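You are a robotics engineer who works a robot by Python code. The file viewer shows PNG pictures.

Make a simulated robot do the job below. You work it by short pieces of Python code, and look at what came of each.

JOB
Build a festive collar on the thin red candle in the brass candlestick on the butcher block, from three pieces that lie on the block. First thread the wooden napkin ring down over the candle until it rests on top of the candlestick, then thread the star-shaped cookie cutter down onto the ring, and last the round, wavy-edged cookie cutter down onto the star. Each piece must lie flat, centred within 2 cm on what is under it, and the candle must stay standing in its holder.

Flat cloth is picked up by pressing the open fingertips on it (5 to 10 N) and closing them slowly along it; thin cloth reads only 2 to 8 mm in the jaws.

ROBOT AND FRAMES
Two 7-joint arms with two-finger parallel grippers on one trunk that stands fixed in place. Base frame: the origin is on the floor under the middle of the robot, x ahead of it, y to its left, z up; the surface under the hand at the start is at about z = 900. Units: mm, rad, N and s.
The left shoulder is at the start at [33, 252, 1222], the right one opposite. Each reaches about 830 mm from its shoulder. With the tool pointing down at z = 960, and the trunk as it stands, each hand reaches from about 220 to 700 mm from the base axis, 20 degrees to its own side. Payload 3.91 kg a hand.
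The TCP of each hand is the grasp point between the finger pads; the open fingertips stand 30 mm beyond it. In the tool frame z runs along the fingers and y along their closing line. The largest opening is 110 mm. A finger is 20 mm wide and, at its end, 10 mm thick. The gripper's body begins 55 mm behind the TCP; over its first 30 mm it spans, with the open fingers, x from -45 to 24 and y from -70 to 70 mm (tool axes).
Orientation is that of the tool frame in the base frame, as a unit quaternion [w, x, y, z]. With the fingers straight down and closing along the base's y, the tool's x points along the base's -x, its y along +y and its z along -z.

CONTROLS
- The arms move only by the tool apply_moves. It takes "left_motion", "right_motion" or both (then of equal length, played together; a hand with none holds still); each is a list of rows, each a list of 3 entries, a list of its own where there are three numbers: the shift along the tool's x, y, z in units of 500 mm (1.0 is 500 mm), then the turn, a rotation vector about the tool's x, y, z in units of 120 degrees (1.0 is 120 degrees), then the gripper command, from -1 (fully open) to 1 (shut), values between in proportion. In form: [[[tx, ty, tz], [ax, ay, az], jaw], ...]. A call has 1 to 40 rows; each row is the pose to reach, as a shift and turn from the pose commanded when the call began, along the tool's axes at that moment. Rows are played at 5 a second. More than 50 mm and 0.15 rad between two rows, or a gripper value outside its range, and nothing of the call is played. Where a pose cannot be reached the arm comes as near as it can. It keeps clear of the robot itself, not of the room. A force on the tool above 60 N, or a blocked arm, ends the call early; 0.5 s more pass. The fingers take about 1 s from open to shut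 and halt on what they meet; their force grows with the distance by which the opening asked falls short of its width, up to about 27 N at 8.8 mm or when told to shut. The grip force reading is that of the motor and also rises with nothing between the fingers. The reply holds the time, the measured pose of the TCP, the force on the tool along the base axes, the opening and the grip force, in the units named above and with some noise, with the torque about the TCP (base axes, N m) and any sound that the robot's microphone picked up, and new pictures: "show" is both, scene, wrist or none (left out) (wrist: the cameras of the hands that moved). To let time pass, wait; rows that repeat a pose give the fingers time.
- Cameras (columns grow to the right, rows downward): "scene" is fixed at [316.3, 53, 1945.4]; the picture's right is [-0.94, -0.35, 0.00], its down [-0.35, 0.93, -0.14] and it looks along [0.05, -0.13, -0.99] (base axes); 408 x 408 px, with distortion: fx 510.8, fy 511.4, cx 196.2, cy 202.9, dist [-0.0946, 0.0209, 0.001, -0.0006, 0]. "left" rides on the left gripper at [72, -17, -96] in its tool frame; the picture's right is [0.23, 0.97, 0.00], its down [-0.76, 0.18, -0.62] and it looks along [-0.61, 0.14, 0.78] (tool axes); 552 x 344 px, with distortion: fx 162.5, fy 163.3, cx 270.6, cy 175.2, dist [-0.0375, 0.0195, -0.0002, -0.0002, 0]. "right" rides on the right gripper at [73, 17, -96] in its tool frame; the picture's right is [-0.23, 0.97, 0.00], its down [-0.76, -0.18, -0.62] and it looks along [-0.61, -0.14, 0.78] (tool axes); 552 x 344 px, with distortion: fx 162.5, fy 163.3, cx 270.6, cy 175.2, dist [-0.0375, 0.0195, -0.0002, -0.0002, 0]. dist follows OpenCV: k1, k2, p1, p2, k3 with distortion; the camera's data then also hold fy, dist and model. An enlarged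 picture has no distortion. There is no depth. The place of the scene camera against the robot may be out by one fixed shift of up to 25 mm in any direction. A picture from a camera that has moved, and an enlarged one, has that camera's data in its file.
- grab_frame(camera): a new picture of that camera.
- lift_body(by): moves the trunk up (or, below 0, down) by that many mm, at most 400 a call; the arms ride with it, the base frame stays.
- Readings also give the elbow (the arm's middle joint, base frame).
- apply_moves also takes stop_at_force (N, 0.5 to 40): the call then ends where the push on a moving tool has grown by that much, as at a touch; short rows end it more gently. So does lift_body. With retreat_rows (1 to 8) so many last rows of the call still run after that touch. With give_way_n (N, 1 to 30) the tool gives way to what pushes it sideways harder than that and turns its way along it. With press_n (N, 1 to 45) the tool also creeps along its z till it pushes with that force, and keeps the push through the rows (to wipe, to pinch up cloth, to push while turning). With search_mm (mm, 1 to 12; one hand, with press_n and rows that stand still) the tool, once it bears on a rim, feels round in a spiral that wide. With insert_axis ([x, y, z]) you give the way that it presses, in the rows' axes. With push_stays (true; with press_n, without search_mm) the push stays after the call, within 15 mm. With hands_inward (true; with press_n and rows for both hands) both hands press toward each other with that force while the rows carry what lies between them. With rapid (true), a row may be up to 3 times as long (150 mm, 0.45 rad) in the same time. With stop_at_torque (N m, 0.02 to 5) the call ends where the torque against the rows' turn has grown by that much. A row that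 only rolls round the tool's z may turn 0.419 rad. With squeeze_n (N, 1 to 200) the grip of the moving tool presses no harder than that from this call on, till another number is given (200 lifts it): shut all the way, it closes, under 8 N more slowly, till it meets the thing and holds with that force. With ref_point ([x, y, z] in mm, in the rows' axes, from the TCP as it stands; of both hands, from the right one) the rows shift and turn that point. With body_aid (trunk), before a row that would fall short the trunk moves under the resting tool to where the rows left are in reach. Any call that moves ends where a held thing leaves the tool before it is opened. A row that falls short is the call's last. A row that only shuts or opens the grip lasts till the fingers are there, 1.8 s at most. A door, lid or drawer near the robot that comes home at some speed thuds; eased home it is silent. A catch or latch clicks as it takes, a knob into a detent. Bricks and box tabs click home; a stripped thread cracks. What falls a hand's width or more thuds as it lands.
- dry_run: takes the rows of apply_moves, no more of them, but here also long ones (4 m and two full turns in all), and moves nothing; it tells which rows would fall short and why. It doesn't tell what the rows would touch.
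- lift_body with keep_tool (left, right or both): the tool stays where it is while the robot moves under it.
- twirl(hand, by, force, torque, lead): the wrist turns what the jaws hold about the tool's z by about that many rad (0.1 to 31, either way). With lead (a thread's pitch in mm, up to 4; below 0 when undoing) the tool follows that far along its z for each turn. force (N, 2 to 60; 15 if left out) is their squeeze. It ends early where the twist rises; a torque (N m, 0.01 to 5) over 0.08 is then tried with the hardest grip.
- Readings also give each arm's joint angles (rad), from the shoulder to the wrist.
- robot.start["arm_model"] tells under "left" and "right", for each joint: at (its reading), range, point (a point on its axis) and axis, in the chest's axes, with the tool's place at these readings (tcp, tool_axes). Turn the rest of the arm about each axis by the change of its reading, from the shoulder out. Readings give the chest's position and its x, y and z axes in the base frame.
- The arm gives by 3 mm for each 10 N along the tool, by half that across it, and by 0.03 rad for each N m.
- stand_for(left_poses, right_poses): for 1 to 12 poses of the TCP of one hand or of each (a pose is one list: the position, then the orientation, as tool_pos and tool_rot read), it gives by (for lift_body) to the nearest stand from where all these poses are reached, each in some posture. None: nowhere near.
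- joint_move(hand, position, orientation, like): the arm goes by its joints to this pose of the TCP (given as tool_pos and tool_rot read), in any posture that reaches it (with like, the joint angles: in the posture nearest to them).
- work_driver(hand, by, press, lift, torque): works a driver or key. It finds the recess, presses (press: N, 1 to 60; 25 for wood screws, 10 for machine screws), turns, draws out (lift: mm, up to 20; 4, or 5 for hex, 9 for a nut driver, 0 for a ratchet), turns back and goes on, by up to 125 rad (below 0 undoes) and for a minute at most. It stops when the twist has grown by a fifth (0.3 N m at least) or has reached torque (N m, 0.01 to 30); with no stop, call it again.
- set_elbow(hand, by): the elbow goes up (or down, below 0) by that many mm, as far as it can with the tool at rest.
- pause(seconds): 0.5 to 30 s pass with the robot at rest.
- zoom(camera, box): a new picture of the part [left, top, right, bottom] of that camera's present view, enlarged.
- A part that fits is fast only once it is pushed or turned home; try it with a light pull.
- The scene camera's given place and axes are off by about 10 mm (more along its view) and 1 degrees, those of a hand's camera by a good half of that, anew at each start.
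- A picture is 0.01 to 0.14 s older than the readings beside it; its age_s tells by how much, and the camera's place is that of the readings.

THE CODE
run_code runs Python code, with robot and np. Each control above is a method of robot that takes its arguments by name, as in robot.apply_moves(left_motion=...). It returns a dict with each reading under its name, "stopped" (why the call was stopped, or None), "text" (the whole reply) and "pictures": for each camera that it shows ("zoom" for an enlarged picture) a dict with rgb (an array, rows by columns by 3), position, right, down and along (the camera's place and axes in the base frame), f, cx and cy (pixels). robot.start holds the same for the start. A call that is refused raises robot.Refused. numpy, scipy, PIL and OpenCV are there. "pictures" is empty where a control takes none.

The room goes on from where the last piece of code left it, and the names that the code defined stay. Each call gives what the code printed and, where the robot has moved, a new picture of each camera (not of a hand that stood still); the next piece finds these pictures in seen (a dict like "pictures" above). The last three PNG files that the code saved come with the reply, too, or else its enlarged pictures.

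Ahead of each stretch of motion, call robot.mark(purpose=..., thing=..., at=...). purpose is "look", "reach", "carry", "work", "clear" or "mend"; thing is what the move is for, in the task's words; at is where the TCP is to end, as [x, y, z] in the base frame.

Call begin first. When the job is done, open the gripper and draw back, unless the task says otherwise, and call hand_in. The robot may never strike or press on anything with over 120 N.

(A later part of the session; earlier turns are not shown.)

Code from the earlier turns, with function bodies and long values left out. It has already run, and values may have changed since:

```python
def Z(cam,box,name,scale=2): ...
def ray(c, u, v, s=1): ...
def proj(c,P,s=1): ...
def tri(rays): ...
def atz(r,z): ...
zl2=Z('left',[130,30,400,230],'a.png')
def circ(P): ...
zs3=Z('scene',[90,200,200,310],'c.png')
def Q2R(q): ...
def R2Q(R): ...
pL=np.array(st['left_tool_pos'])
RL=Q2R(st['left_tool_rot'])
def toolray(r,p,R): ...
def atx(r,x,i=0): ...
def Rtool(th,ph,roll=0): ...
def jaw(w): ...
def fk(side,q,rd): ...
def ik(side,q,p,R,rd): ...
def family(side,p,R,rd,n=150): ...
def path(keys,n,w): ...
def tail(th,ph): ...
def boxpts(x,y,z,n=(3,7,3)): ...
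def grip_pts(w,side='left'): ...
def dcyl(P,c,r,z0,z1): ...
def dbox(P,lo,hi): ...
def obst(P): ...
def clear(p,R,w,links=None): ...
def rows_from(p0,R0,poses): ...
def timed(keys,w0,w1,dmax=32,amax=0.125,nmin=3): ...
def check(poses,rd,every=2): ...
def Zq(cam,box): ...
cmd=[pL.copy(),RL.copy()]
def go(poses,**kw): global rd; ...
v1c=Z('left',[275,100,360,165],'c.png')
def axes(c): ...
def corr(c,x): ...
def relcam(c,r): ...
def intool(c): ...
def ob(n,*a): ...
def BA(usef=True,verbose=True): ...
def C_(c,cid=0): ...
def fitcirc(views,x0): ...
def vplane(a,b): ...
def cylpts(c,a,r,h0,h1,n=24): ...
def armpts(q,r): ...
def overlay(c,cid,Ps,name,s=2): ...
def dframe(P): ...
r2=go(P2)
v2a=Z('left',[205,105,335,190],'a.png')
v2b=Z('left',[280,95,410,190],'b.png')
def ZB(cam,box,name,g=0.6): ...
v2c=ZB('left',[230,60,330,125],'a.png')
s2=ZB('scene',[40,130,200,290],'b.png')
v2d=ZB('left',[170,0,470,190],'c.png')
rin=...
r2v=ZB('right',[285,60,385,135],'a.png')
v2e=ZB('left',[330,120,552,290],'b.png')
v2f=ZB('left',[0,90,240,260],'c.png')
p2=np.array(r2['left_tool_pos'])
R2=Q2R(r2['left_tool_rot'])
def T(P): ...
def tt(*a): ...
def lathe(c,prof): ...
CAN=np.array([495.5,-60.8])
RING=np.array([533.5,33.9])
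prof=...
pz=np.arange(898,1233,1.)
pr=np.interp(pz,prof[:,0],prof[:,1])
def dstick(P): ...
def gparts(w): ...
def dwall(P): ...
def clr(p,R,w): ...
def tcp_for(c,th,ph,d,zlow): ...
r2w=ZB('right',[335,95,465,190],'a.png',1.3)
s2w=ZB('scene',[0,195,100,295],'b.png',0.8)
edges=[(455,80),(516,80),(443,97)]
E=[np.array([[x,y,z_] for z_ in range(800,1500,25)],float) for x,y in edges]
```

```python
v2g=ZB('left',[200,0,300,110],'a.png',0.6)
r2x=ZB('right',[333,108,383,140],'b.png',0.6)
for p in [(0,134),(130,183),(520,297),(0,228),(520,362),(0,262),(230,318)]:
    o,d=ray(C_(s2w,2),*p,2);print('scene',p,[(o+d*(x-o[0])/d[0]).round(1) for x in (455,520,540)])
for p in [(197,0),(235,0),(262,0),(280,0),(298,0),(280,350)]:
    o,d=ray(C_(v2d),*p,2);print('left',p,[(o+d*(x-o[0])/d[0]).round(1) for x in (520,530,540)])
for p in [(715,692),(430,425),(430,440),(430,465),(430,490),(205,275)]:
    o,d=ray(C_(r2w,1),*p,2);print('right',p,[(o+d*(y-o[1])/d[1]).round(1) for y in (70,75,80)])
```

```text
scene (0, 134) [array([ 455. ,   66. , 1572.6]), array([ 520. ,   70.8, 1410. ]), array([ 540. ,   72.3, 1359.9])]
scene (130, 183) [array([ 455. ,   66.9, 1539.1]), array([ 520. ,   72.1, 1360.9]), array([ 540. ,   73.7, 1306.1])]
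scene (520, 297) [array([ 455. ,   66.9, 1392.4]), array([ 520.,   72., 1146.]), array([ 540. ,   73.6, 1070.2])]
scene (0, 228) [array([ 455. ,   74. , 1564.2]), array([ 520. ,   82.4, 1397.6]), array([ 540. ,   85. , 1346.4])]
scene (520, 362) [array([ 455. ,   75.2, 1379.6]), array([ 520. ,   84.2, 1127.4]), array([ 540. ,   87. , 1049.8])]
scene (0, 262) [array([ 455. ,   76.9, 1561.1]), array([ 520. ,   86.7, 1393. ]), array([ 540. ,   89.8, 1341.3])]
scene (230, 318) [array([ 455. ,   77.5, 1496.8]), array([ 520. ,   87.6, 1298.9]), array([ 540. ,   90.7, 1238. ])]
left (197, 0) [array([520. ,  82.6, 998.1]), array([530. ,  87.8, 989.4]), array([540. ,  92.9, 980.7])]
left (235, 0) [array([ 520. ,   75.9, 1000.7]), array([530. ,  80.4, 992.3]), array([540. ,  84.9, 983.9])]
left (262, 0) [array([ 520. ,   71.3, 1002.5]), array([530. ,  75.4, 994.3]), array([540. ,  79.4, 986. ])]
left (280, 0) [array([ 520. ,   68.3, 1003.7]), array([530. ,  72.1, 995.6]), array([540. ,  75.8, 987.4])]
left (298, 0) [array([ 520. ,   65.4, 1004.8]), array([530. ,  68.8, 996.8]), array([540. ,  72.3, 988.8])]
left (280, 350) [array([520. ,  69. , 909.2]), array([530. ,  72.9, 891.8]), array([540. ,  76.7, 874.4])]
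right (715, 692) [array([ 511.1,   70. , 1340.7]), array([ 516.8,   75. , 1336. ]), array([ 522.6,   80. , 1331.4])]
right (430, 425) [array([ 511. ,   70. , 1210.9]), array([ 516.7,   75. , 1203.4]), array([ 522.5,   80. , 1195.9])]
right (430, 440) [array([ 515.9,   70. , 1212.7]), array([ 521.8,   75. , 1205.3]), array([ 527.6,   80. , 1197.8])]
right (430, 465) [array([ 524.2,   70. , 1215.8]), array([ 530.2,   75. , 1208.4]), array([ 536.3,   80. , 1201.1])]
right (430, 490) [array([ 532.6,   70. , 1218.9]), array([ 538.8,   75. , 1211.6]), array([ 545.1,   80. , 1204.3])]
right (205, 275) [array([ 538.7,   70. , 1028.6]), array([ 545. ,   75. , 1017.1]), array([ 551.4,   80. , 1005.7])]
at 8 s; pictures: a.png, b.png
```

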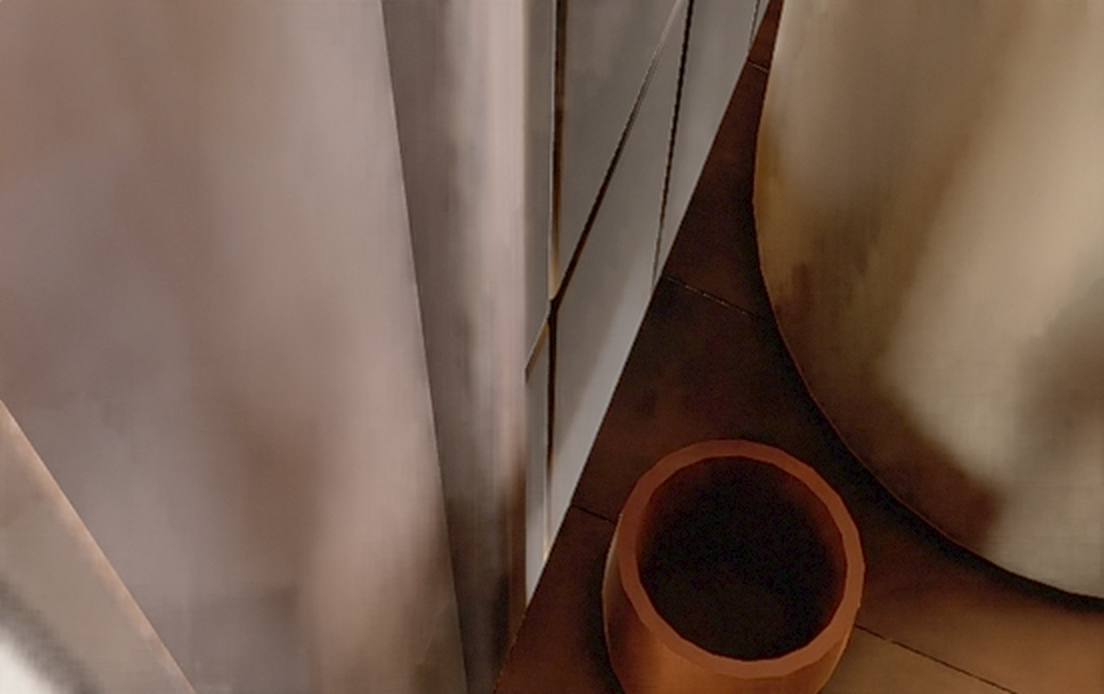

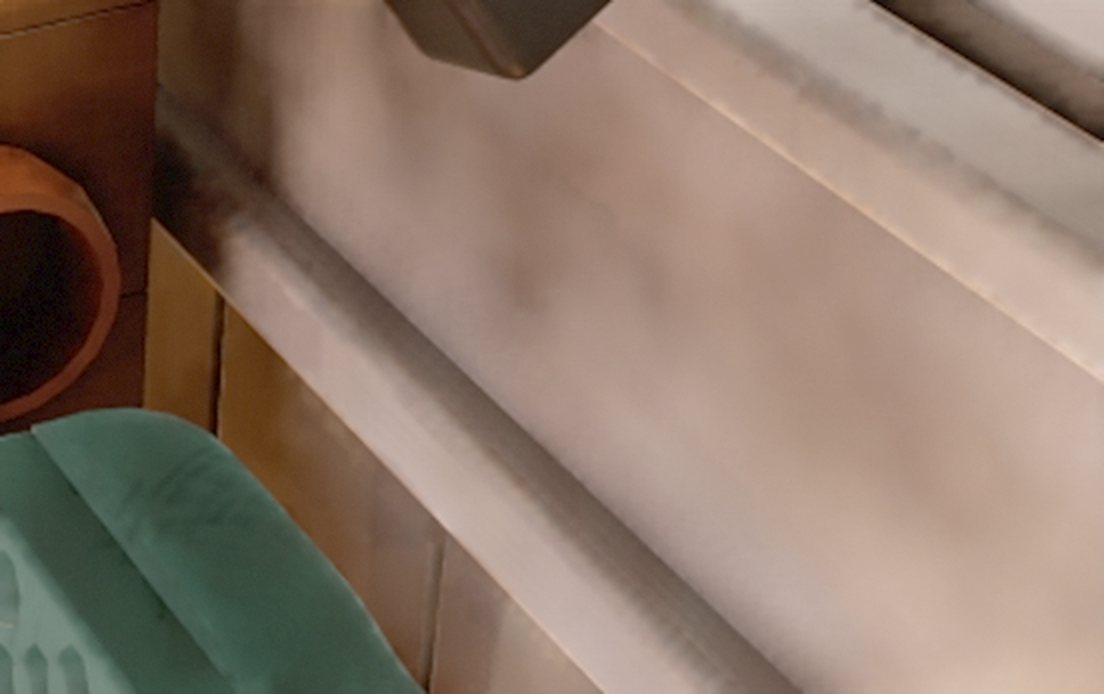

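```python
def axdist(r,c):
    o,d=r;t=((np.array(c)-o[:2])@d[:2])/(d[:2]@d[:2]);P=o+t*d;return round(float(np.linalg.norm(P[:2]-c)),1),round(float(P[2]),1)
print([axdist(ray(C_(v2c),*p,2),RING) for p in [(340,260),(326,310),(318,370),(322,430),(333,490),(755,380),(738,435),(715,485),(690,525),(660,555)]])
def dwall(P): return np.minimum.reduce([dbox(P,(451,78,0),(900,260,2200)),dbox(P,(520,73,0),(545,90,2200)),dbox(P,(443,95,0),(900,240,2200)),dbox(P,(430,147,0),(900,188,2200))]).min()
th,ph=55,16
G1,RG1=tcp_for(RING,th,ph,6-11/np.tan(np.radians(th)),903);h=np.array([np.cos(np.radians(ph)),np.sin(np.radians(ph)),0])
pre=G1-28*h+[0,0,6];print(G1,pre)
P3=timed([[0,*cmd[0],45,10,0],[0.55,461,16,953,52,15,0],[1,*pre,th,ph,0]],60,54,dmax=12,amax=0.05)
P4=timed([[0,*pre,th,ph,0],[1,*G1,th,ph,0]],54,54,dmax=6)
q=rd['left_joint angles']
for p,R,w in P3+P4:
    q,e,P=ik('left',q,p,R,rd)
    print(p.round(1),{k:round(float(v),1) for k,v in clr(p,R,w).items()},P[3].round(0),[int(dframe(a)) for a in armpts(q,rd)])
print(q.round(2))
for like in ([2.3,-0.3,-2.55,1.9,-2.1,1.0,2.7],[1.91,0.06,-2.17,1.91,-2.39,1.48,2.32],[1.75,0.1,-2.0,1.91,-2.5,1.6,2.15],[1.6,0.2,-1.85,1.91,-2.6,1.7,2.0]):
    q,e,P=ik('left',like,G1,RG1,rd);print(q.round(2),P[3].round(0),[dframe(a) for a in armpts(q,rd)])
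print(robot.dry_run(left_motion=rows_from(cmd[0],cmd[1],P3+P4))['text'])
```

```text
[(22.3, 926.3), (23.1, 918.2), (23.1, 907.5), (21.8, 895.4), (19.5, 881.8), (21.5, 932.3), (22.8, 923.8), (23.3, 914.5), (23.1, 905.4), (21.8, 896.3)]
[513.75464671  28.23811105 928.39881353] [486.83931923  20.52026509 934.39881353]
[442.4  22.  970.3] {'wall': 22.2, 'wallf': 9.6, 'stick': 38.4, 'sticku': 78.5, 'stickf': 30.2, 'wavy': 66.8, 'wavyu': 55.3, 'table': 78.3} [ 353.  217. 1314.] [27, 25, 32]
[445.9  19.5 966.6] {'wall': 25.7, 'wallf': 11.3, 'stick': 34.3, 'sticku': 76.4, 'stickf': 25.2, 'wavy': 61.3, 'wavyu': 49.4, 'table': 72.4} [ 354.  209. 1308.] [27, 27, 31]
[452.   17.1 960.8] {'wall': 29.1, 'wallf': 13.9, 'stick': 29.1, 'sticku': 71.3, 'stickf': 18.8, 'wavy': 53.2, 'wavyu': 41.0, 'table': 64.0} [ 354.  198. 1300.] [26, 30, 31]
[460.4  16.  953.5] {'wall': 30.6, 'wallf': 15.8, 'stick': 25.2, 'sticku': 60.9, 'stickf': 12.8, 'wavy': 43.6, 'wavyu': 31.1, 'table': 54.1} [ 355.  190. 1291.] [24, 29, 30]
[469.4  16.6 946.4] {'wall': 30.1, 'wallf': 15.9, 'stick': 22.0, 'sticku': 47.7, 'stickf': 9.0, 'wavy': 35.0, 'wavyu': 22.2, 'table': 45.2} [ 356.  186. 1283.] [22, 26, 27]
[478.1  18.2 940.3] {'wall': 23.9, 'wallf': 14.5, 'stick': 21.9, 'sticku': 36.3, 'stickf': 6.0, 'wavy': 28.6, 'wavyu': 14.8, 'table': 37.8} [ 356.  184. 1277.] [21, 23, 23]
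[483.9  19.7 936.3] {'wall': 19.0, 'wallf': 13.0, 'stick': 16.8, 'sticku': 29.0, 'stickf': 4.2, 'wavy': 26.6, 'wavyu': 10.8, 'table': 33.2} [ 357.  184. 1274.] [21, 21, 20]
[486.8  20.5 934.4] {'wall': 16.6, 'wallf': 12.2, 'stick': 14.6, 'sticku': 25.6, 'stickf': 3.7, 'wavy': 26.4, 'wavyu': 10.4, 'table': 31.1} [ 357.  184. 1272.] [21, 19, 18]
[489.   21.1 933.9] {'wall': 14.8, 'wallf': 11.5, 'stick': 13.3, 'sticku': 23.9, 'stickf': 3.9, 'wavy': 27.4, 'wavyu': 11.6, 'table': 30.6} [ 357.  185. 1272.] [21, 19, 16]
[493.2  22.3 933. ] {'wall': 11.6, 'wallf': 10.3, 'stick': 10.9, 'sticku': 20.5, 'stickf': 4.8, 'wavy': 29.1, 'wavyu': 13.0, 'table': 29.7} [ 358.  186. 1271.] [22, 17, 13]
[498.5  23.9 931.8] {'wall': 9.2, 'wallf': 5.8, 'stick': 8.7, 'sticku': 16.4, 'stickf': 5.9, 'wavy': 31.3, 'wavyu': 15.3, 'table': 28.5} [ 358.  187. 1270.] [23, 15, 10]
[503.8  25.4 930.6] {'wall': 7.7, 'wallf': 3.7, 'stick': 6.9, 'sticku': 12.1, 'stickf': 7.2, 'wavy': 33.5, 'wavyu': 17.7, 'table': 27.3} [ 359.  189. 1269.] [24, 13, 8]
[508.8  26.8 929.5] {'wall': 6.3, 'wallf': 2.3, 'stick': 6.2, 'sticku': 8.0, 'stickf': 8.5, 'wavy': 35.5, 'wavyu': 19.5, 'table': 26.2} [ 359.  190. 1268.] [23, 11, 6]
[512.1  27.8 928.8] {'wall': 5.3, 'wallf': 1.3, 'stick': 6.5, 'sticku': 5.4, 'stickf': 9.6, 'wavy': 37.1, 'wavyu': 21.0, 'table': 25.5} [ 359.  191. 1267.] [23, 9, 4]
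[513.8  28.2 928.4] {'wall': 4.9, 'wallf': 0.8, 'stick': 6.7, 'sticku': 4.1, 'stickf': 10.1, 'wavy': 37.6, 'wavyu': 21.5, 'table': 25.1} [ 359.  192. 1267.] [23, 9, 3]
[ 2.06 -0.12 -2.39  1.72 -2.32  1.34  2.47]
[ 2.19 -0.29 -2.57  1.72 -2.19  1.17  2.63] [ 339.  141. 1302.] [np.float64(27.0), np.float64(25.0), np.float64(20.0)]
[ 1.91  0.01 -2.21  1.72 -2.47  1.49  2.31] [ 368.  233. 1222.] [np.float64(18.0), np.float64(-6.0), np.float64(-6.0)]
[ 1.77  0.1  -2.05  1.72 -2.6   1.59  2.17] [ 365.  259. 1179.] [np.float64(22.0), np.float64(-7.0), np.float64(-5.0)]
[ 1.63  0.16 -1.89  1.72 -2.74  1.67  2.02] [ 356.  277. 1138.] [np.float64(29.0), np.float64(-0.0), np.float64(0.0)]
every row is in reach
at 8 s; pictures: scene
```

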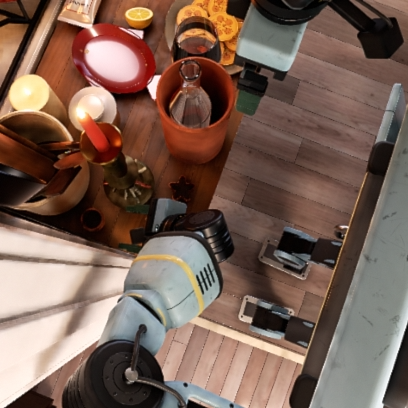

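```python
s2x=ZB('scene',[40,195,253,408],'a.png',1)
p_,R_,P_,A_=fk('left',rd['left_joint angles'],rd);f_=P_[5]-P_[4];print(np.linalg.norm(f_));f_/=np.linalg.norm(f_)
overlay(s2x,2,list(armpts(rd['left_joint angles'],rd))+[np.array([P_[4]+f_*t for t in range(-100,220,20)])],'a.png')
r2y=ZB('right',[310,20,552,170],'b.png',1)
overlay(r2y,1,list(armpts(rd['left_joint angles'],rd))+[np.array([P_[4]+f_*t for t in range(-100,220,20)])],'b.png')
print(p_,P_)
```

```text
208.9052938935052
[441.30651494  22.78482416 971.99489209] [[  33.916       181.8        1221.154     ]
 [  33.916       251.8        1221.154     ]
 [ 127.75739912  249.93203753 1255.11442586]
 [ 352.85534811  222.24961735 1316.40320721]
 [ 357.98892255  143.78961464 1250.28554838]
 [ 309.5003802    -0.15926838 1106.8665742 ]
 [ 347.65196035    6.42193621 1067.87786189]]
at 8 s; pictures: a.png, b.png
```

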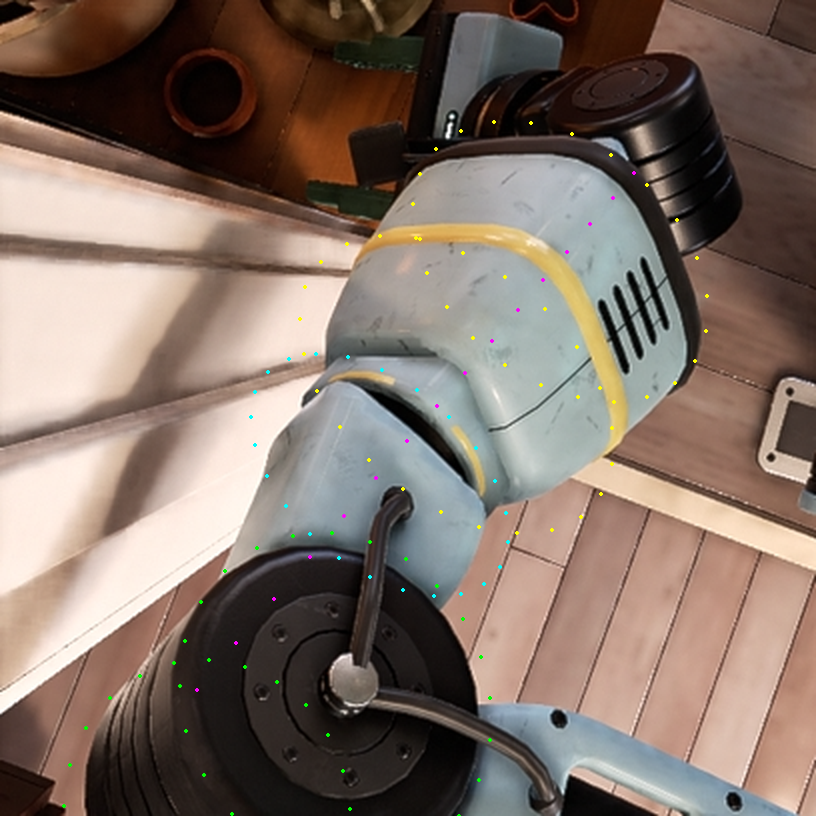

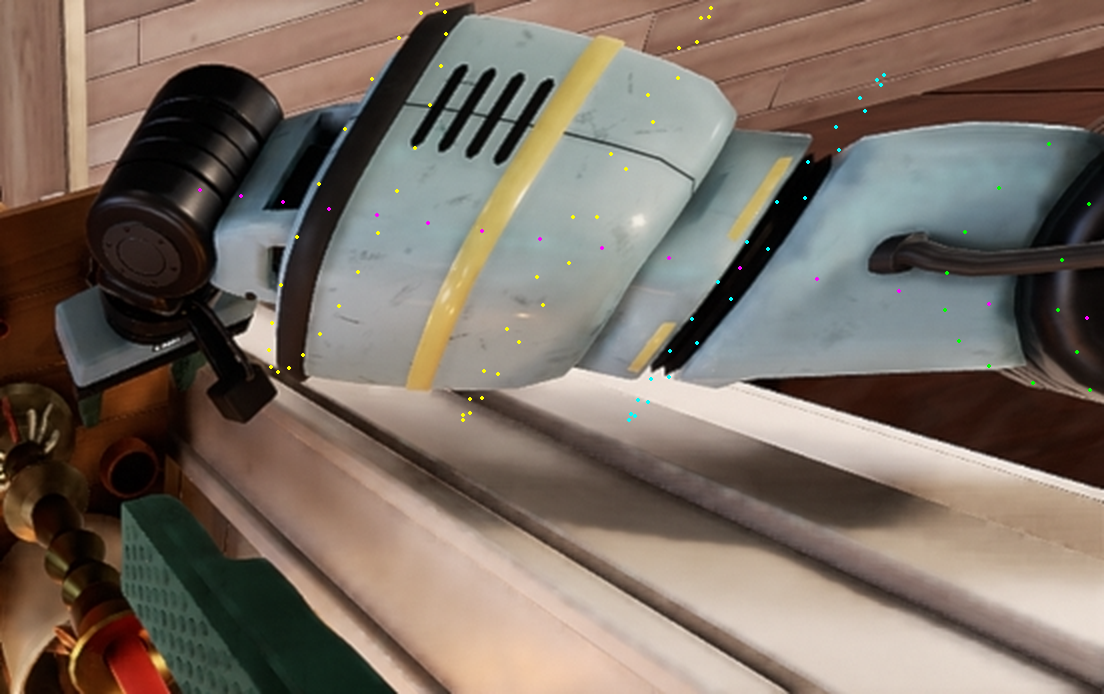

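```python
def armpts(q,r):
    p,R,P,A=fk('left',q,r);f=P[5]-P[4];f/=np.linalg.norm(f)
    return cylpts(P[3],A[3],47,-50,50),cylpts(P[4],f,41,-20,10),np.vstack([cylpts(P[4],f,57,35,50),cylpts(P[4],f,62,80,80),cylpts(P[4],f,65,130,130)])
pre=G1-28*h+[0,0,10]
P3=timed([[0,*cmd[0],45,10,0],[0.55,461,17,955,52,15,0],[1,*pre,th,ph,0]],60,54,dmax=14,amax=0.06)
robot.mark(purpose="reach",thing="wooden napkin ring",at=G1.round().tolist())
r3=go(P3)
print([int(dframe(a)) for a in armpts(rd['left_joint angles'],rd)])
v3a=ZB('left',[205,85,345,180],'a.png');s3=ZB('scene',[40,160,200,320],'b.png');r3v=ZB('right',[285,70,365,130],'c.png')
```

```text
clock: 9.7
left_tool_pos: [486.6, 20.0, 938.3]
left_tool_rot: [-0.062, 0.879, 0.122, 0.456]
left_contact_force: [0.0, -0.2, 0.1]
left_wrist_torque: [-0.01, 0.02, 0.01]
left_finger_gap: 53.9
left_grasp_force: 0.1
left_joint angles: [2.016, -0.077, -2.292, 1.805, -2.356, 1.473, 2.45]
left_elbow: [362.6, 205.9, 1256.2]
right_tool_pos: [322.0, -173.2, 1443.7]
right_tool_rot: [0.0, 0.0, 1.0, 0.0]
right_contact_force: [0.5, -0.2, 0.1]
right_wrist_torque: [0.01, 0.03, -0.01]
right_finger_gap: 109.7
right_grasp_force: 0.1
right_joint angles: [2.925, 0.552, -1.744, 1.499, -0.651, 2.009, -2.059]
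right_elbow: [184.6, -403.3, 1482.5]
left joints allow a turn about the tool's z of: [1.047, -1.047]
trunk travel left (down, up): [-476.0, 38.0]
chest position: [14.3, -0.2, 1227.2]
chest axes: [[0.9613, 0.0, -0.2755], [0.0, 1.0, 0.0], [0.2755, 0.0, 0.9613]]
aim [486.8  20.5 938.4] rot err [-0.003   0.0024 -0.0046]
[24, 14, 17]
at 10 s; pictures: scene, left, a.png, b.png, c.png
```

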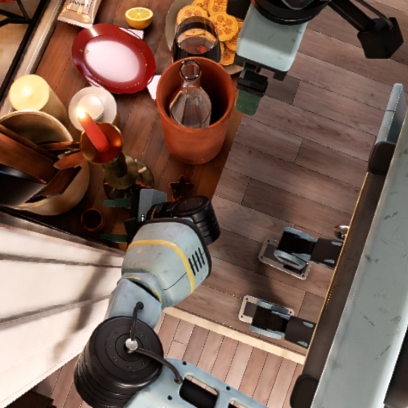

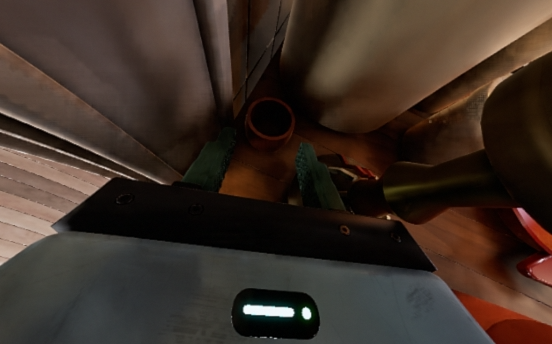

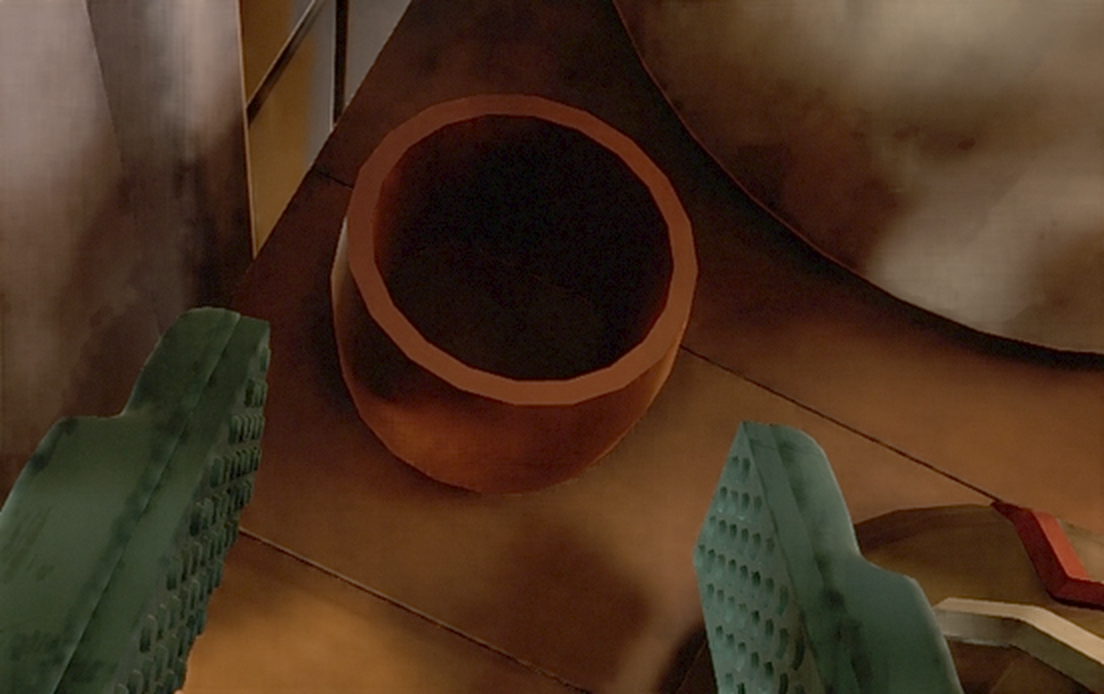

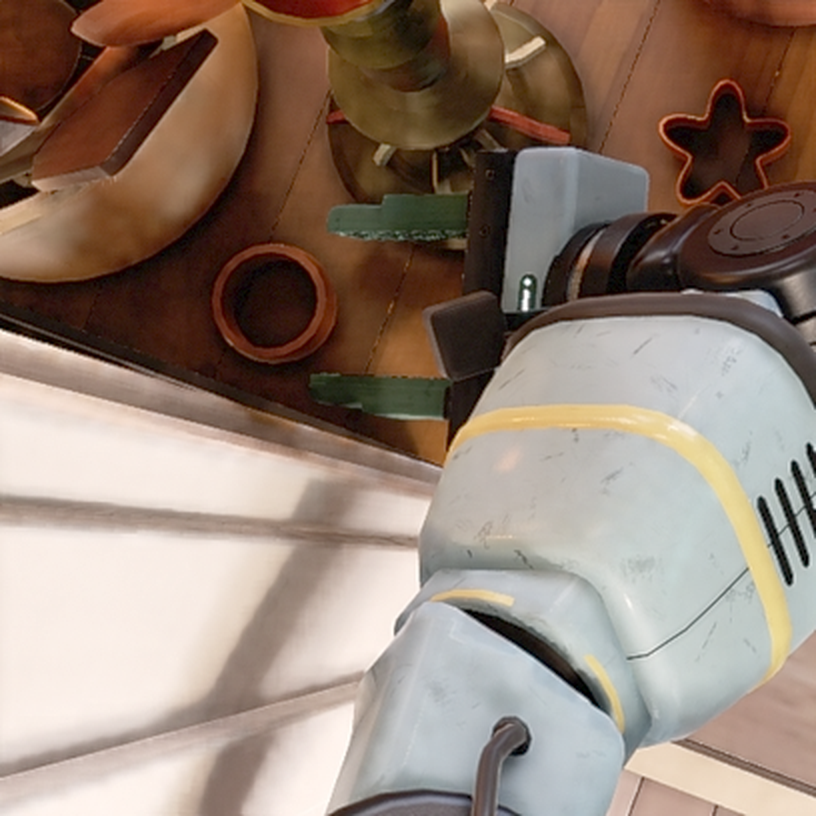

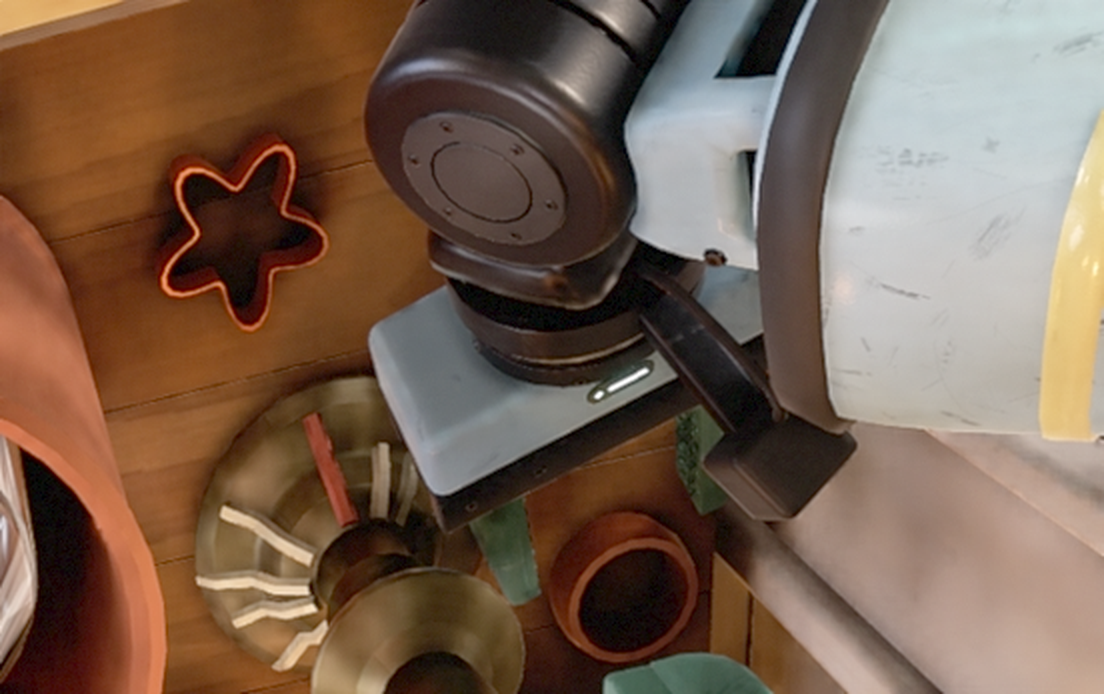

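```python
rin3=[(481,115),(530,116),(577,132),(620,162),(651,202),(670,247),(672,285),(663,315),(641,343),(610,365),(570,380),(518,380),(468,367),(425,339),(391,301),(375,255),(373,212),(383,176),(406,147),(440,126)]
for zz in (923,926,929): print(zz,circ([atz(ray(C_(v3a),*p,2),zz) for p in rin3]))
print(fitcirc([(0,v3a,rin3),(0,v2c,rin)],[533,34,926,19]))
print('band edge',vplane(ray(C_(v3a),240,5,2),ray(C_(v2g),527,5,2)),vplane(ray(C_(v3a),254,255,2),ray(C_(r2x,1),152,219,2)),'step',vplane(ray(C_(v3a),84,0,2),ray(C_(v2g),382,0,2)))
p3=np.array(rd['left_tool_pos']);R3=Q2R(rd['left_tool_rot'])
for uv in [(268,320),(190,308),(165,328),(122,413),(62,420),(5,500),(742,422),(800,432),(825,455),(862,555),(915,580)]:
    print(uv,atx(toolray(ray(C_(v3a),*uv,2),p3,R3),9))
q=rd['left_joint angles']
for t in (0.5,1):
    q,e,P=ik('left',q,pre+(G1-pre)*t,RG1,rd);print(P[3].round(),[int(dframe(a)) for a in armpts(q,rd)])
overlay(s3,2,list(armpts(rd['left_joint angles'],rd)),'a.png')
print('frame edges',vplane(ray(C_(v2f),307,0,2),ray(C_(s2w,2),600,812,2)),vplane(ray(C_(v2f),575,0,2),ray(C_(s2w,2),0,522,2)),vplane(ray(C_(v2f),307,0,2),ray(C_(zl2),589,593,2)),vplane(ray(C_(v2f),575,0,2),ray(C_(zl2),462,575,2)))
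```

```text
923 (array([535.9,  34.6]), np.float64(19.0), np.float64(0.5))
926 (array([533.7,  34.2]), np.float64(18.5), np.float64(0.5))
929 (array([531.5,  33.8]), np.float64(18.1), np.float64(0.5))
(array([533.1,  34. , 926.6,  18.6]), np.float64(0.59))
band edge [543.9  76.8] [543.8  77.2] step [528.3  86.8]
(268, 320) [  9.  -28.2  31.5]
(190, 308) [  9.  -36.6  30.4]
(165, 328) [  9.  -37.8  24.2]
(122, 413) [  9.  -37.1   4.7]
(62, 420) [  9.  -41.5   1.3]
(5, 500) [  9.  -41.7 -12.8]
(742, 422) [ 9.  27.6 31. ]
(800, 432) [ 9.  35.  31.6]
(825, 455) [ 9.  37.1 26.8]
(862, 555) [ 9.  36.8  5.5]
(915, 580) [ 9.  41.8  2.7]
[ 363.  207. 1253.] [23, 9, 10]
[ 364.  210. 1249.] [23, 3, 4]
frame edges [436.5 135.5] [445.3  97.9] [439.4 152. ] [446.5 100.8]
at 10 s; pictures: a.png
```

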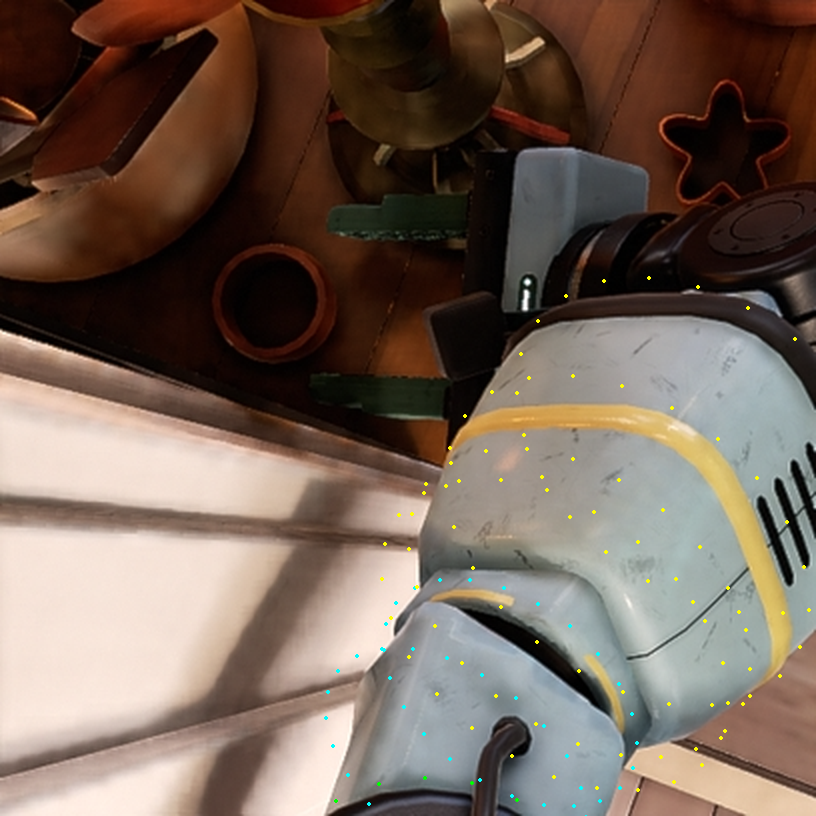

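```python
P4=timed([[0,*pre,th,ph,0],[1,*G1,th,ph,0]],54,54,dmax=6)
r4=go(P4,stop_at_force=4)
if rd['stopped'] is None:
    r5=go([(G1,RG1,0)],squeeze_n=15)
v4a=ZB('left',[205,95,345,200],'a.png');r4v=ZB('right',[285,70,365,130],'b.png')
```

```text
clock: 11.5
left_tool_pos: [513.0, 28.8, 927.0]
left_tool_rot: [-0.062, 0.879, 0.123, 0.456]
left_contact_force: [-0.4, 1.1, -0.5]
left_wrist_torque: [-0.01, 0.02, 0.0]
left_finger_gap: 53.9
left_grasp_force: 0.0
left_joint angles: [1.99, -0.054, -2.314, 1.724, -2.388, 1.407, 2.405]
left_elbow: [364.1, 210.7, 1246.5]
right_tool_pos: [322.0, -173.2, 1443.7]
right_tool_rot: [0.0, 0.0, 1.0, 0.0]
right_contact_force: [-0.6, 0.3, 0.1]
right_wrist_torque: [-0.01, 0.0, -0.03]
right_finger_gap: 109.7
right_grasp_force: 0.1
right_joint angles: [2.925, 0.552, -1.744, 1.499, -0.651, 2.009, -2.059]
right_elbow: [184.6, -403.3, 1482.5]
left joints allow a turn about the tool's z of: [1.047, -1.047]
trunk travel left (down, up): [-476.0, 38.0]
chest position: [14.3, -0.2, 1227.2]
chest axes: [[0.9613, 0.0, -0.2755], [0.0, 1.0, 0.0], [0.2755, 0.0, 0.9613]]
aim [513.8  28.2 928.4] rot err [-0.004   0.0023 -0.0028]
clock: 12.2
left_tool_pos: [513.9, 27.7, 927.7]
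left_tool_rot: [-0.062, 0.879, 0.123, 0.456]
left_contact_force: [0.0, -0.4, 0.3]
left_mean force: [0.03, -0.14, -0.12]
left_wrist_torque: [0.02, -0.01, 0.0]
left_finger_gap: 48.6
left_grasp_force: 12.8
left_joint angles: [1.99, -0.056, -2.314, 1.721, -2.386, 1.407, 2.403]
left_elbow: [363.9, 208.0, 1248.3]
right_tool_pos: [322.1, -173.2, 1443.6]
right_tool_rot: [0.0, 0.0, 1.0, 0.0]
right_contact_force: [0.3, 0.0, -0.3]
right_mean force: [-0.25, -0.04, 0.0]
right_wrist_torque: [0.05, -0.02, 0.01]
right_finger_gap: 109.7
right_grasp_force: 0.0
right_joint angles: [2.925, 0.552, -1.744, 1.499, -0.651, 2.009, -2.059]
right_elbow: [184.6, -403.3, 1482.5]
left joints allow a turn about the tool's z of: [1.047, -1.047]
trunk travel left (down, up): [-476.0, 38.0]
chest position: [14.3, -0.2, 1227.2]
chest axes: [[0.9613, 0.0, -0.2755], [0.0, 1.0, 0.0], [0.2755, 0.0, 0.9613]]
aim [513.8  28.2 928.4] rot err [-0.004   0.0023 -0.0028]
at 12 s; pictures: scene, left, a.png, b.png
```

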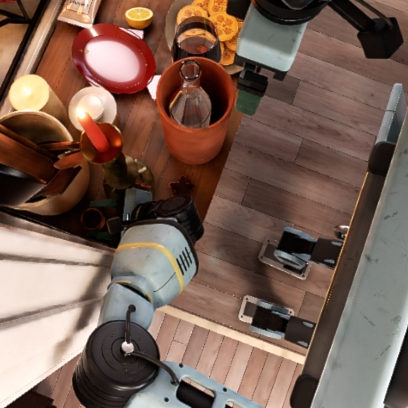

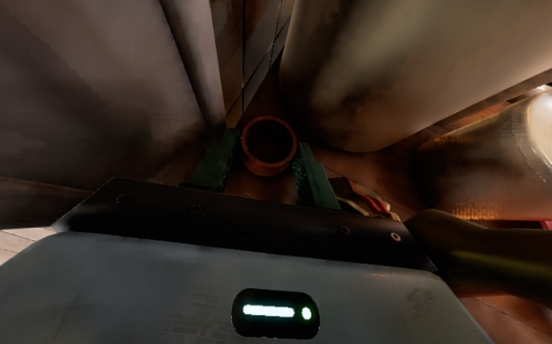

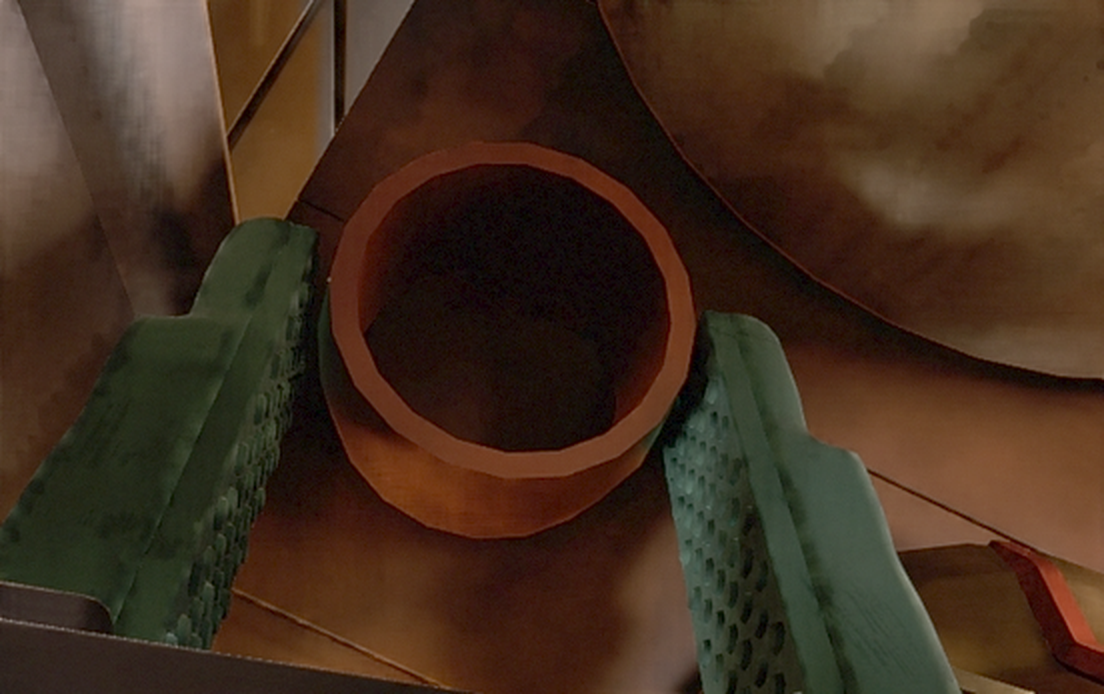

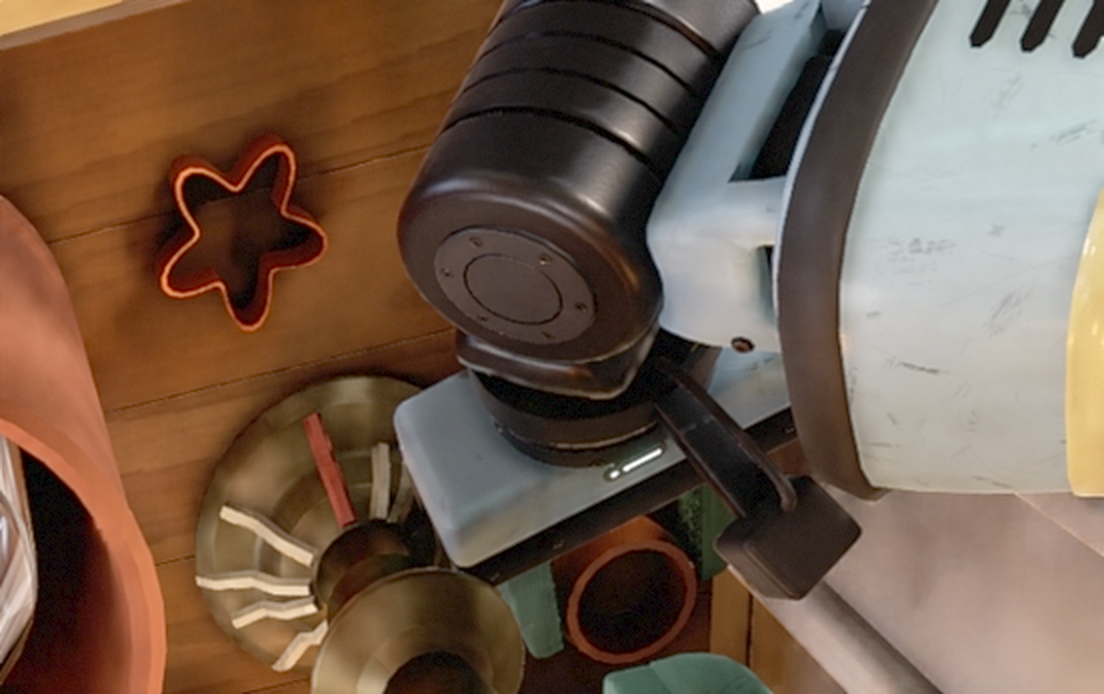

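```python
g=robot.grab_frame(camera='left');print(g['text'])
v4b=ZB('left',[220,108,320,183],'a.png',0.45)
```

```text
taken
at 12 s; pictures: a.png
```

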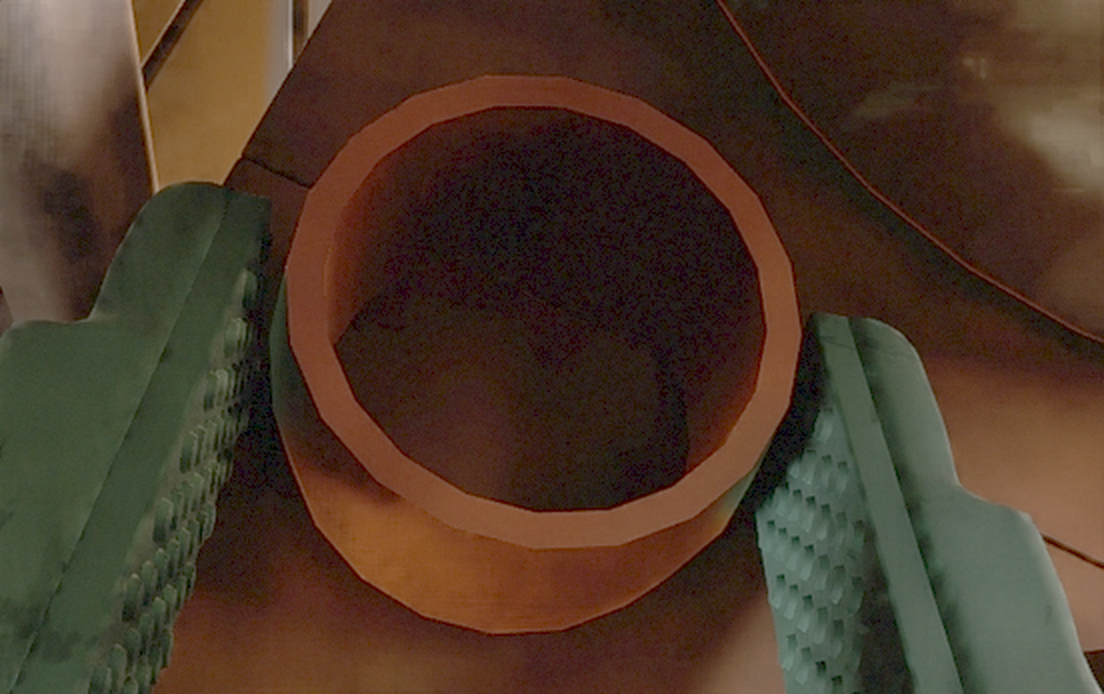

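```python
robot.mark(purpose="carry",thing="wooden napkin ring",at=[477,-54,1262])
P5=timed([[0,*G1,55,16,0],[0.12,*(G1-8*h+[0,0,5]),55,16,0],[0.35,*(pre+[0,0,3]),55,16,0],[0.7,460,16,958,55,14,0],[1,440,14,980,55,11,0]],0,0,dmax=13,amax=0.06)
for p,R,w in P5: print(p.round(1),{k:round(float(v),1) for k,v in clr(p,R,49).items()})
r6=go(P5)
v5=ZB('left',[220,108,320,183],'a.png',0.6)
```

```text
[510.1  27.2 931. ] {'wall': 5.9, 'wallf': 4.3, 'stick': 6.1, 'sticku': 8.0, 'stickf': 11.5, 'wavy': 37.5, 'wavyu': 21.5, 'table': 27.7}
[502.3  24.9 935.2] {'wall': 8.2, 'wallf': 6.6, 'stick': 8.2, 'sticku': 16.0, 'stickf': 11.2, 'wavy': 36.3, 'wavyu': 20.2, 'table': 31.9}
[491.9  21.8 939.2] {'wall': 12.7, 'wallf': 12.9, 'stick': 12.9, 'sticku': 25.9, 'stickf': 9.7, 'wavy': 33.3, 'wavyu': 17.4, 'table': 35.9}
[481.8  19.5 944. ] {'wall': 20.8, 'wallf': 15.6, 'stick': 18.0, 'sticku': 36.1, 'stickf': 10.7, 'wavy': 32.5, 'wavyu': 17.7, 'table': 40.7}
[471.9  17.7 949.6] {'wall': 29.1, 'wallf': 17.4, 'stick': 20.4, 'sticku': 47.3, 'stickf': 14.3, 'wavy': 36.4, 'wavyu': 23.3, 'table': 46.3}
[462.5  16.3 956. ] {'wall': 33.3, 'wallf': 18.8, 'stick': 25.9, 'sticku': 59.0, 'stickf': 17.4, 'wavy': 42.8, 'wavyu': 29.7, 'table': 52.7}
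[453.8  15.3 963.6] {'wall': 37.6, 'wallf': 19.8, 'stick': 31.3, 'sticku': 70.6, 'stickf': 22.3, 'wavy': 50.3, 'wavyu': 37.2, 'table': 60.2}
[446.6  14.5 971.5] {'wall': 41.9, 'wallf': 20.7, 'stick': 38.1, 'sticku': 77.8, 'stickf': 28.5, 'wavy': 58.3, 'wavyu': 45.2, 'table': 68.2}
[442.1  14.1 977.1] {'wall': 44.7, 'wallf': 21.9, 'stick': 43.3, 'sticku': 80.1, 'stickf': 31.8, 'wavy': 63.9, 'wavyu': 50.8, 'table': 73.8}
[440.  14. 980.] {'wall': 46.1, 'wallf': 22.7, 'stick': 45.9, 'sticku': 81.2, 'stickf': 32.0, 'wavy': 66.8, 'wavyu': 53.7, 'table': 76.7}
clock: 14.6
left_tool_pos: [439.6, 13.8, 979.7]
left_tool_rot: [-0.045, 0.884, 0.085, 0.458]
left_contact_force: [-0.7, -0.2, 0.4]
left_wrist_torque: [0.0, 0.01, 0.0]
left_finger_gap: 48.6
left_grasp_force: 12.8
left_joint angles: [2.117, -0.066, -2.225, 2.016, -2.323, 1.553, 2.48]
left_elbow: [357.0, 205.8, 1288.8]
right_tool_pos: [321.9, -173.2, 1443.7]
right_tool_rot: [0.0, 0.0, 1.0, 0.0]
right_contact_force: [-1.1, -0.1, -0.2]
right_wrist_torque: [0.0, 0.01, -0.02]
right_finger_gap: 109.7
right_grasp_force: 0.1
right_joint angles: [2.925, 0.552, -1.744, 1.499, -0.651, 2.009, -2.059]
right_elbow: [184.6, -403.3, 1482.5]
left joints allow a turn about the tool's z of: [0.873, -1.047]
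trunk travel left (down, up): [-476.0, 38.0]
chest position: [14.2, -0.2, 1227.2]
chest axes: [[0.9613, 0.0, -0.2754], [0.0, 1.0, 0.0], [0.2754, 0.0, 0.9613]]
aim [440.  14. 980.] rot err [0.001  0.004  0.0006]
at 15 s; pictures: scene, left, a.png
```

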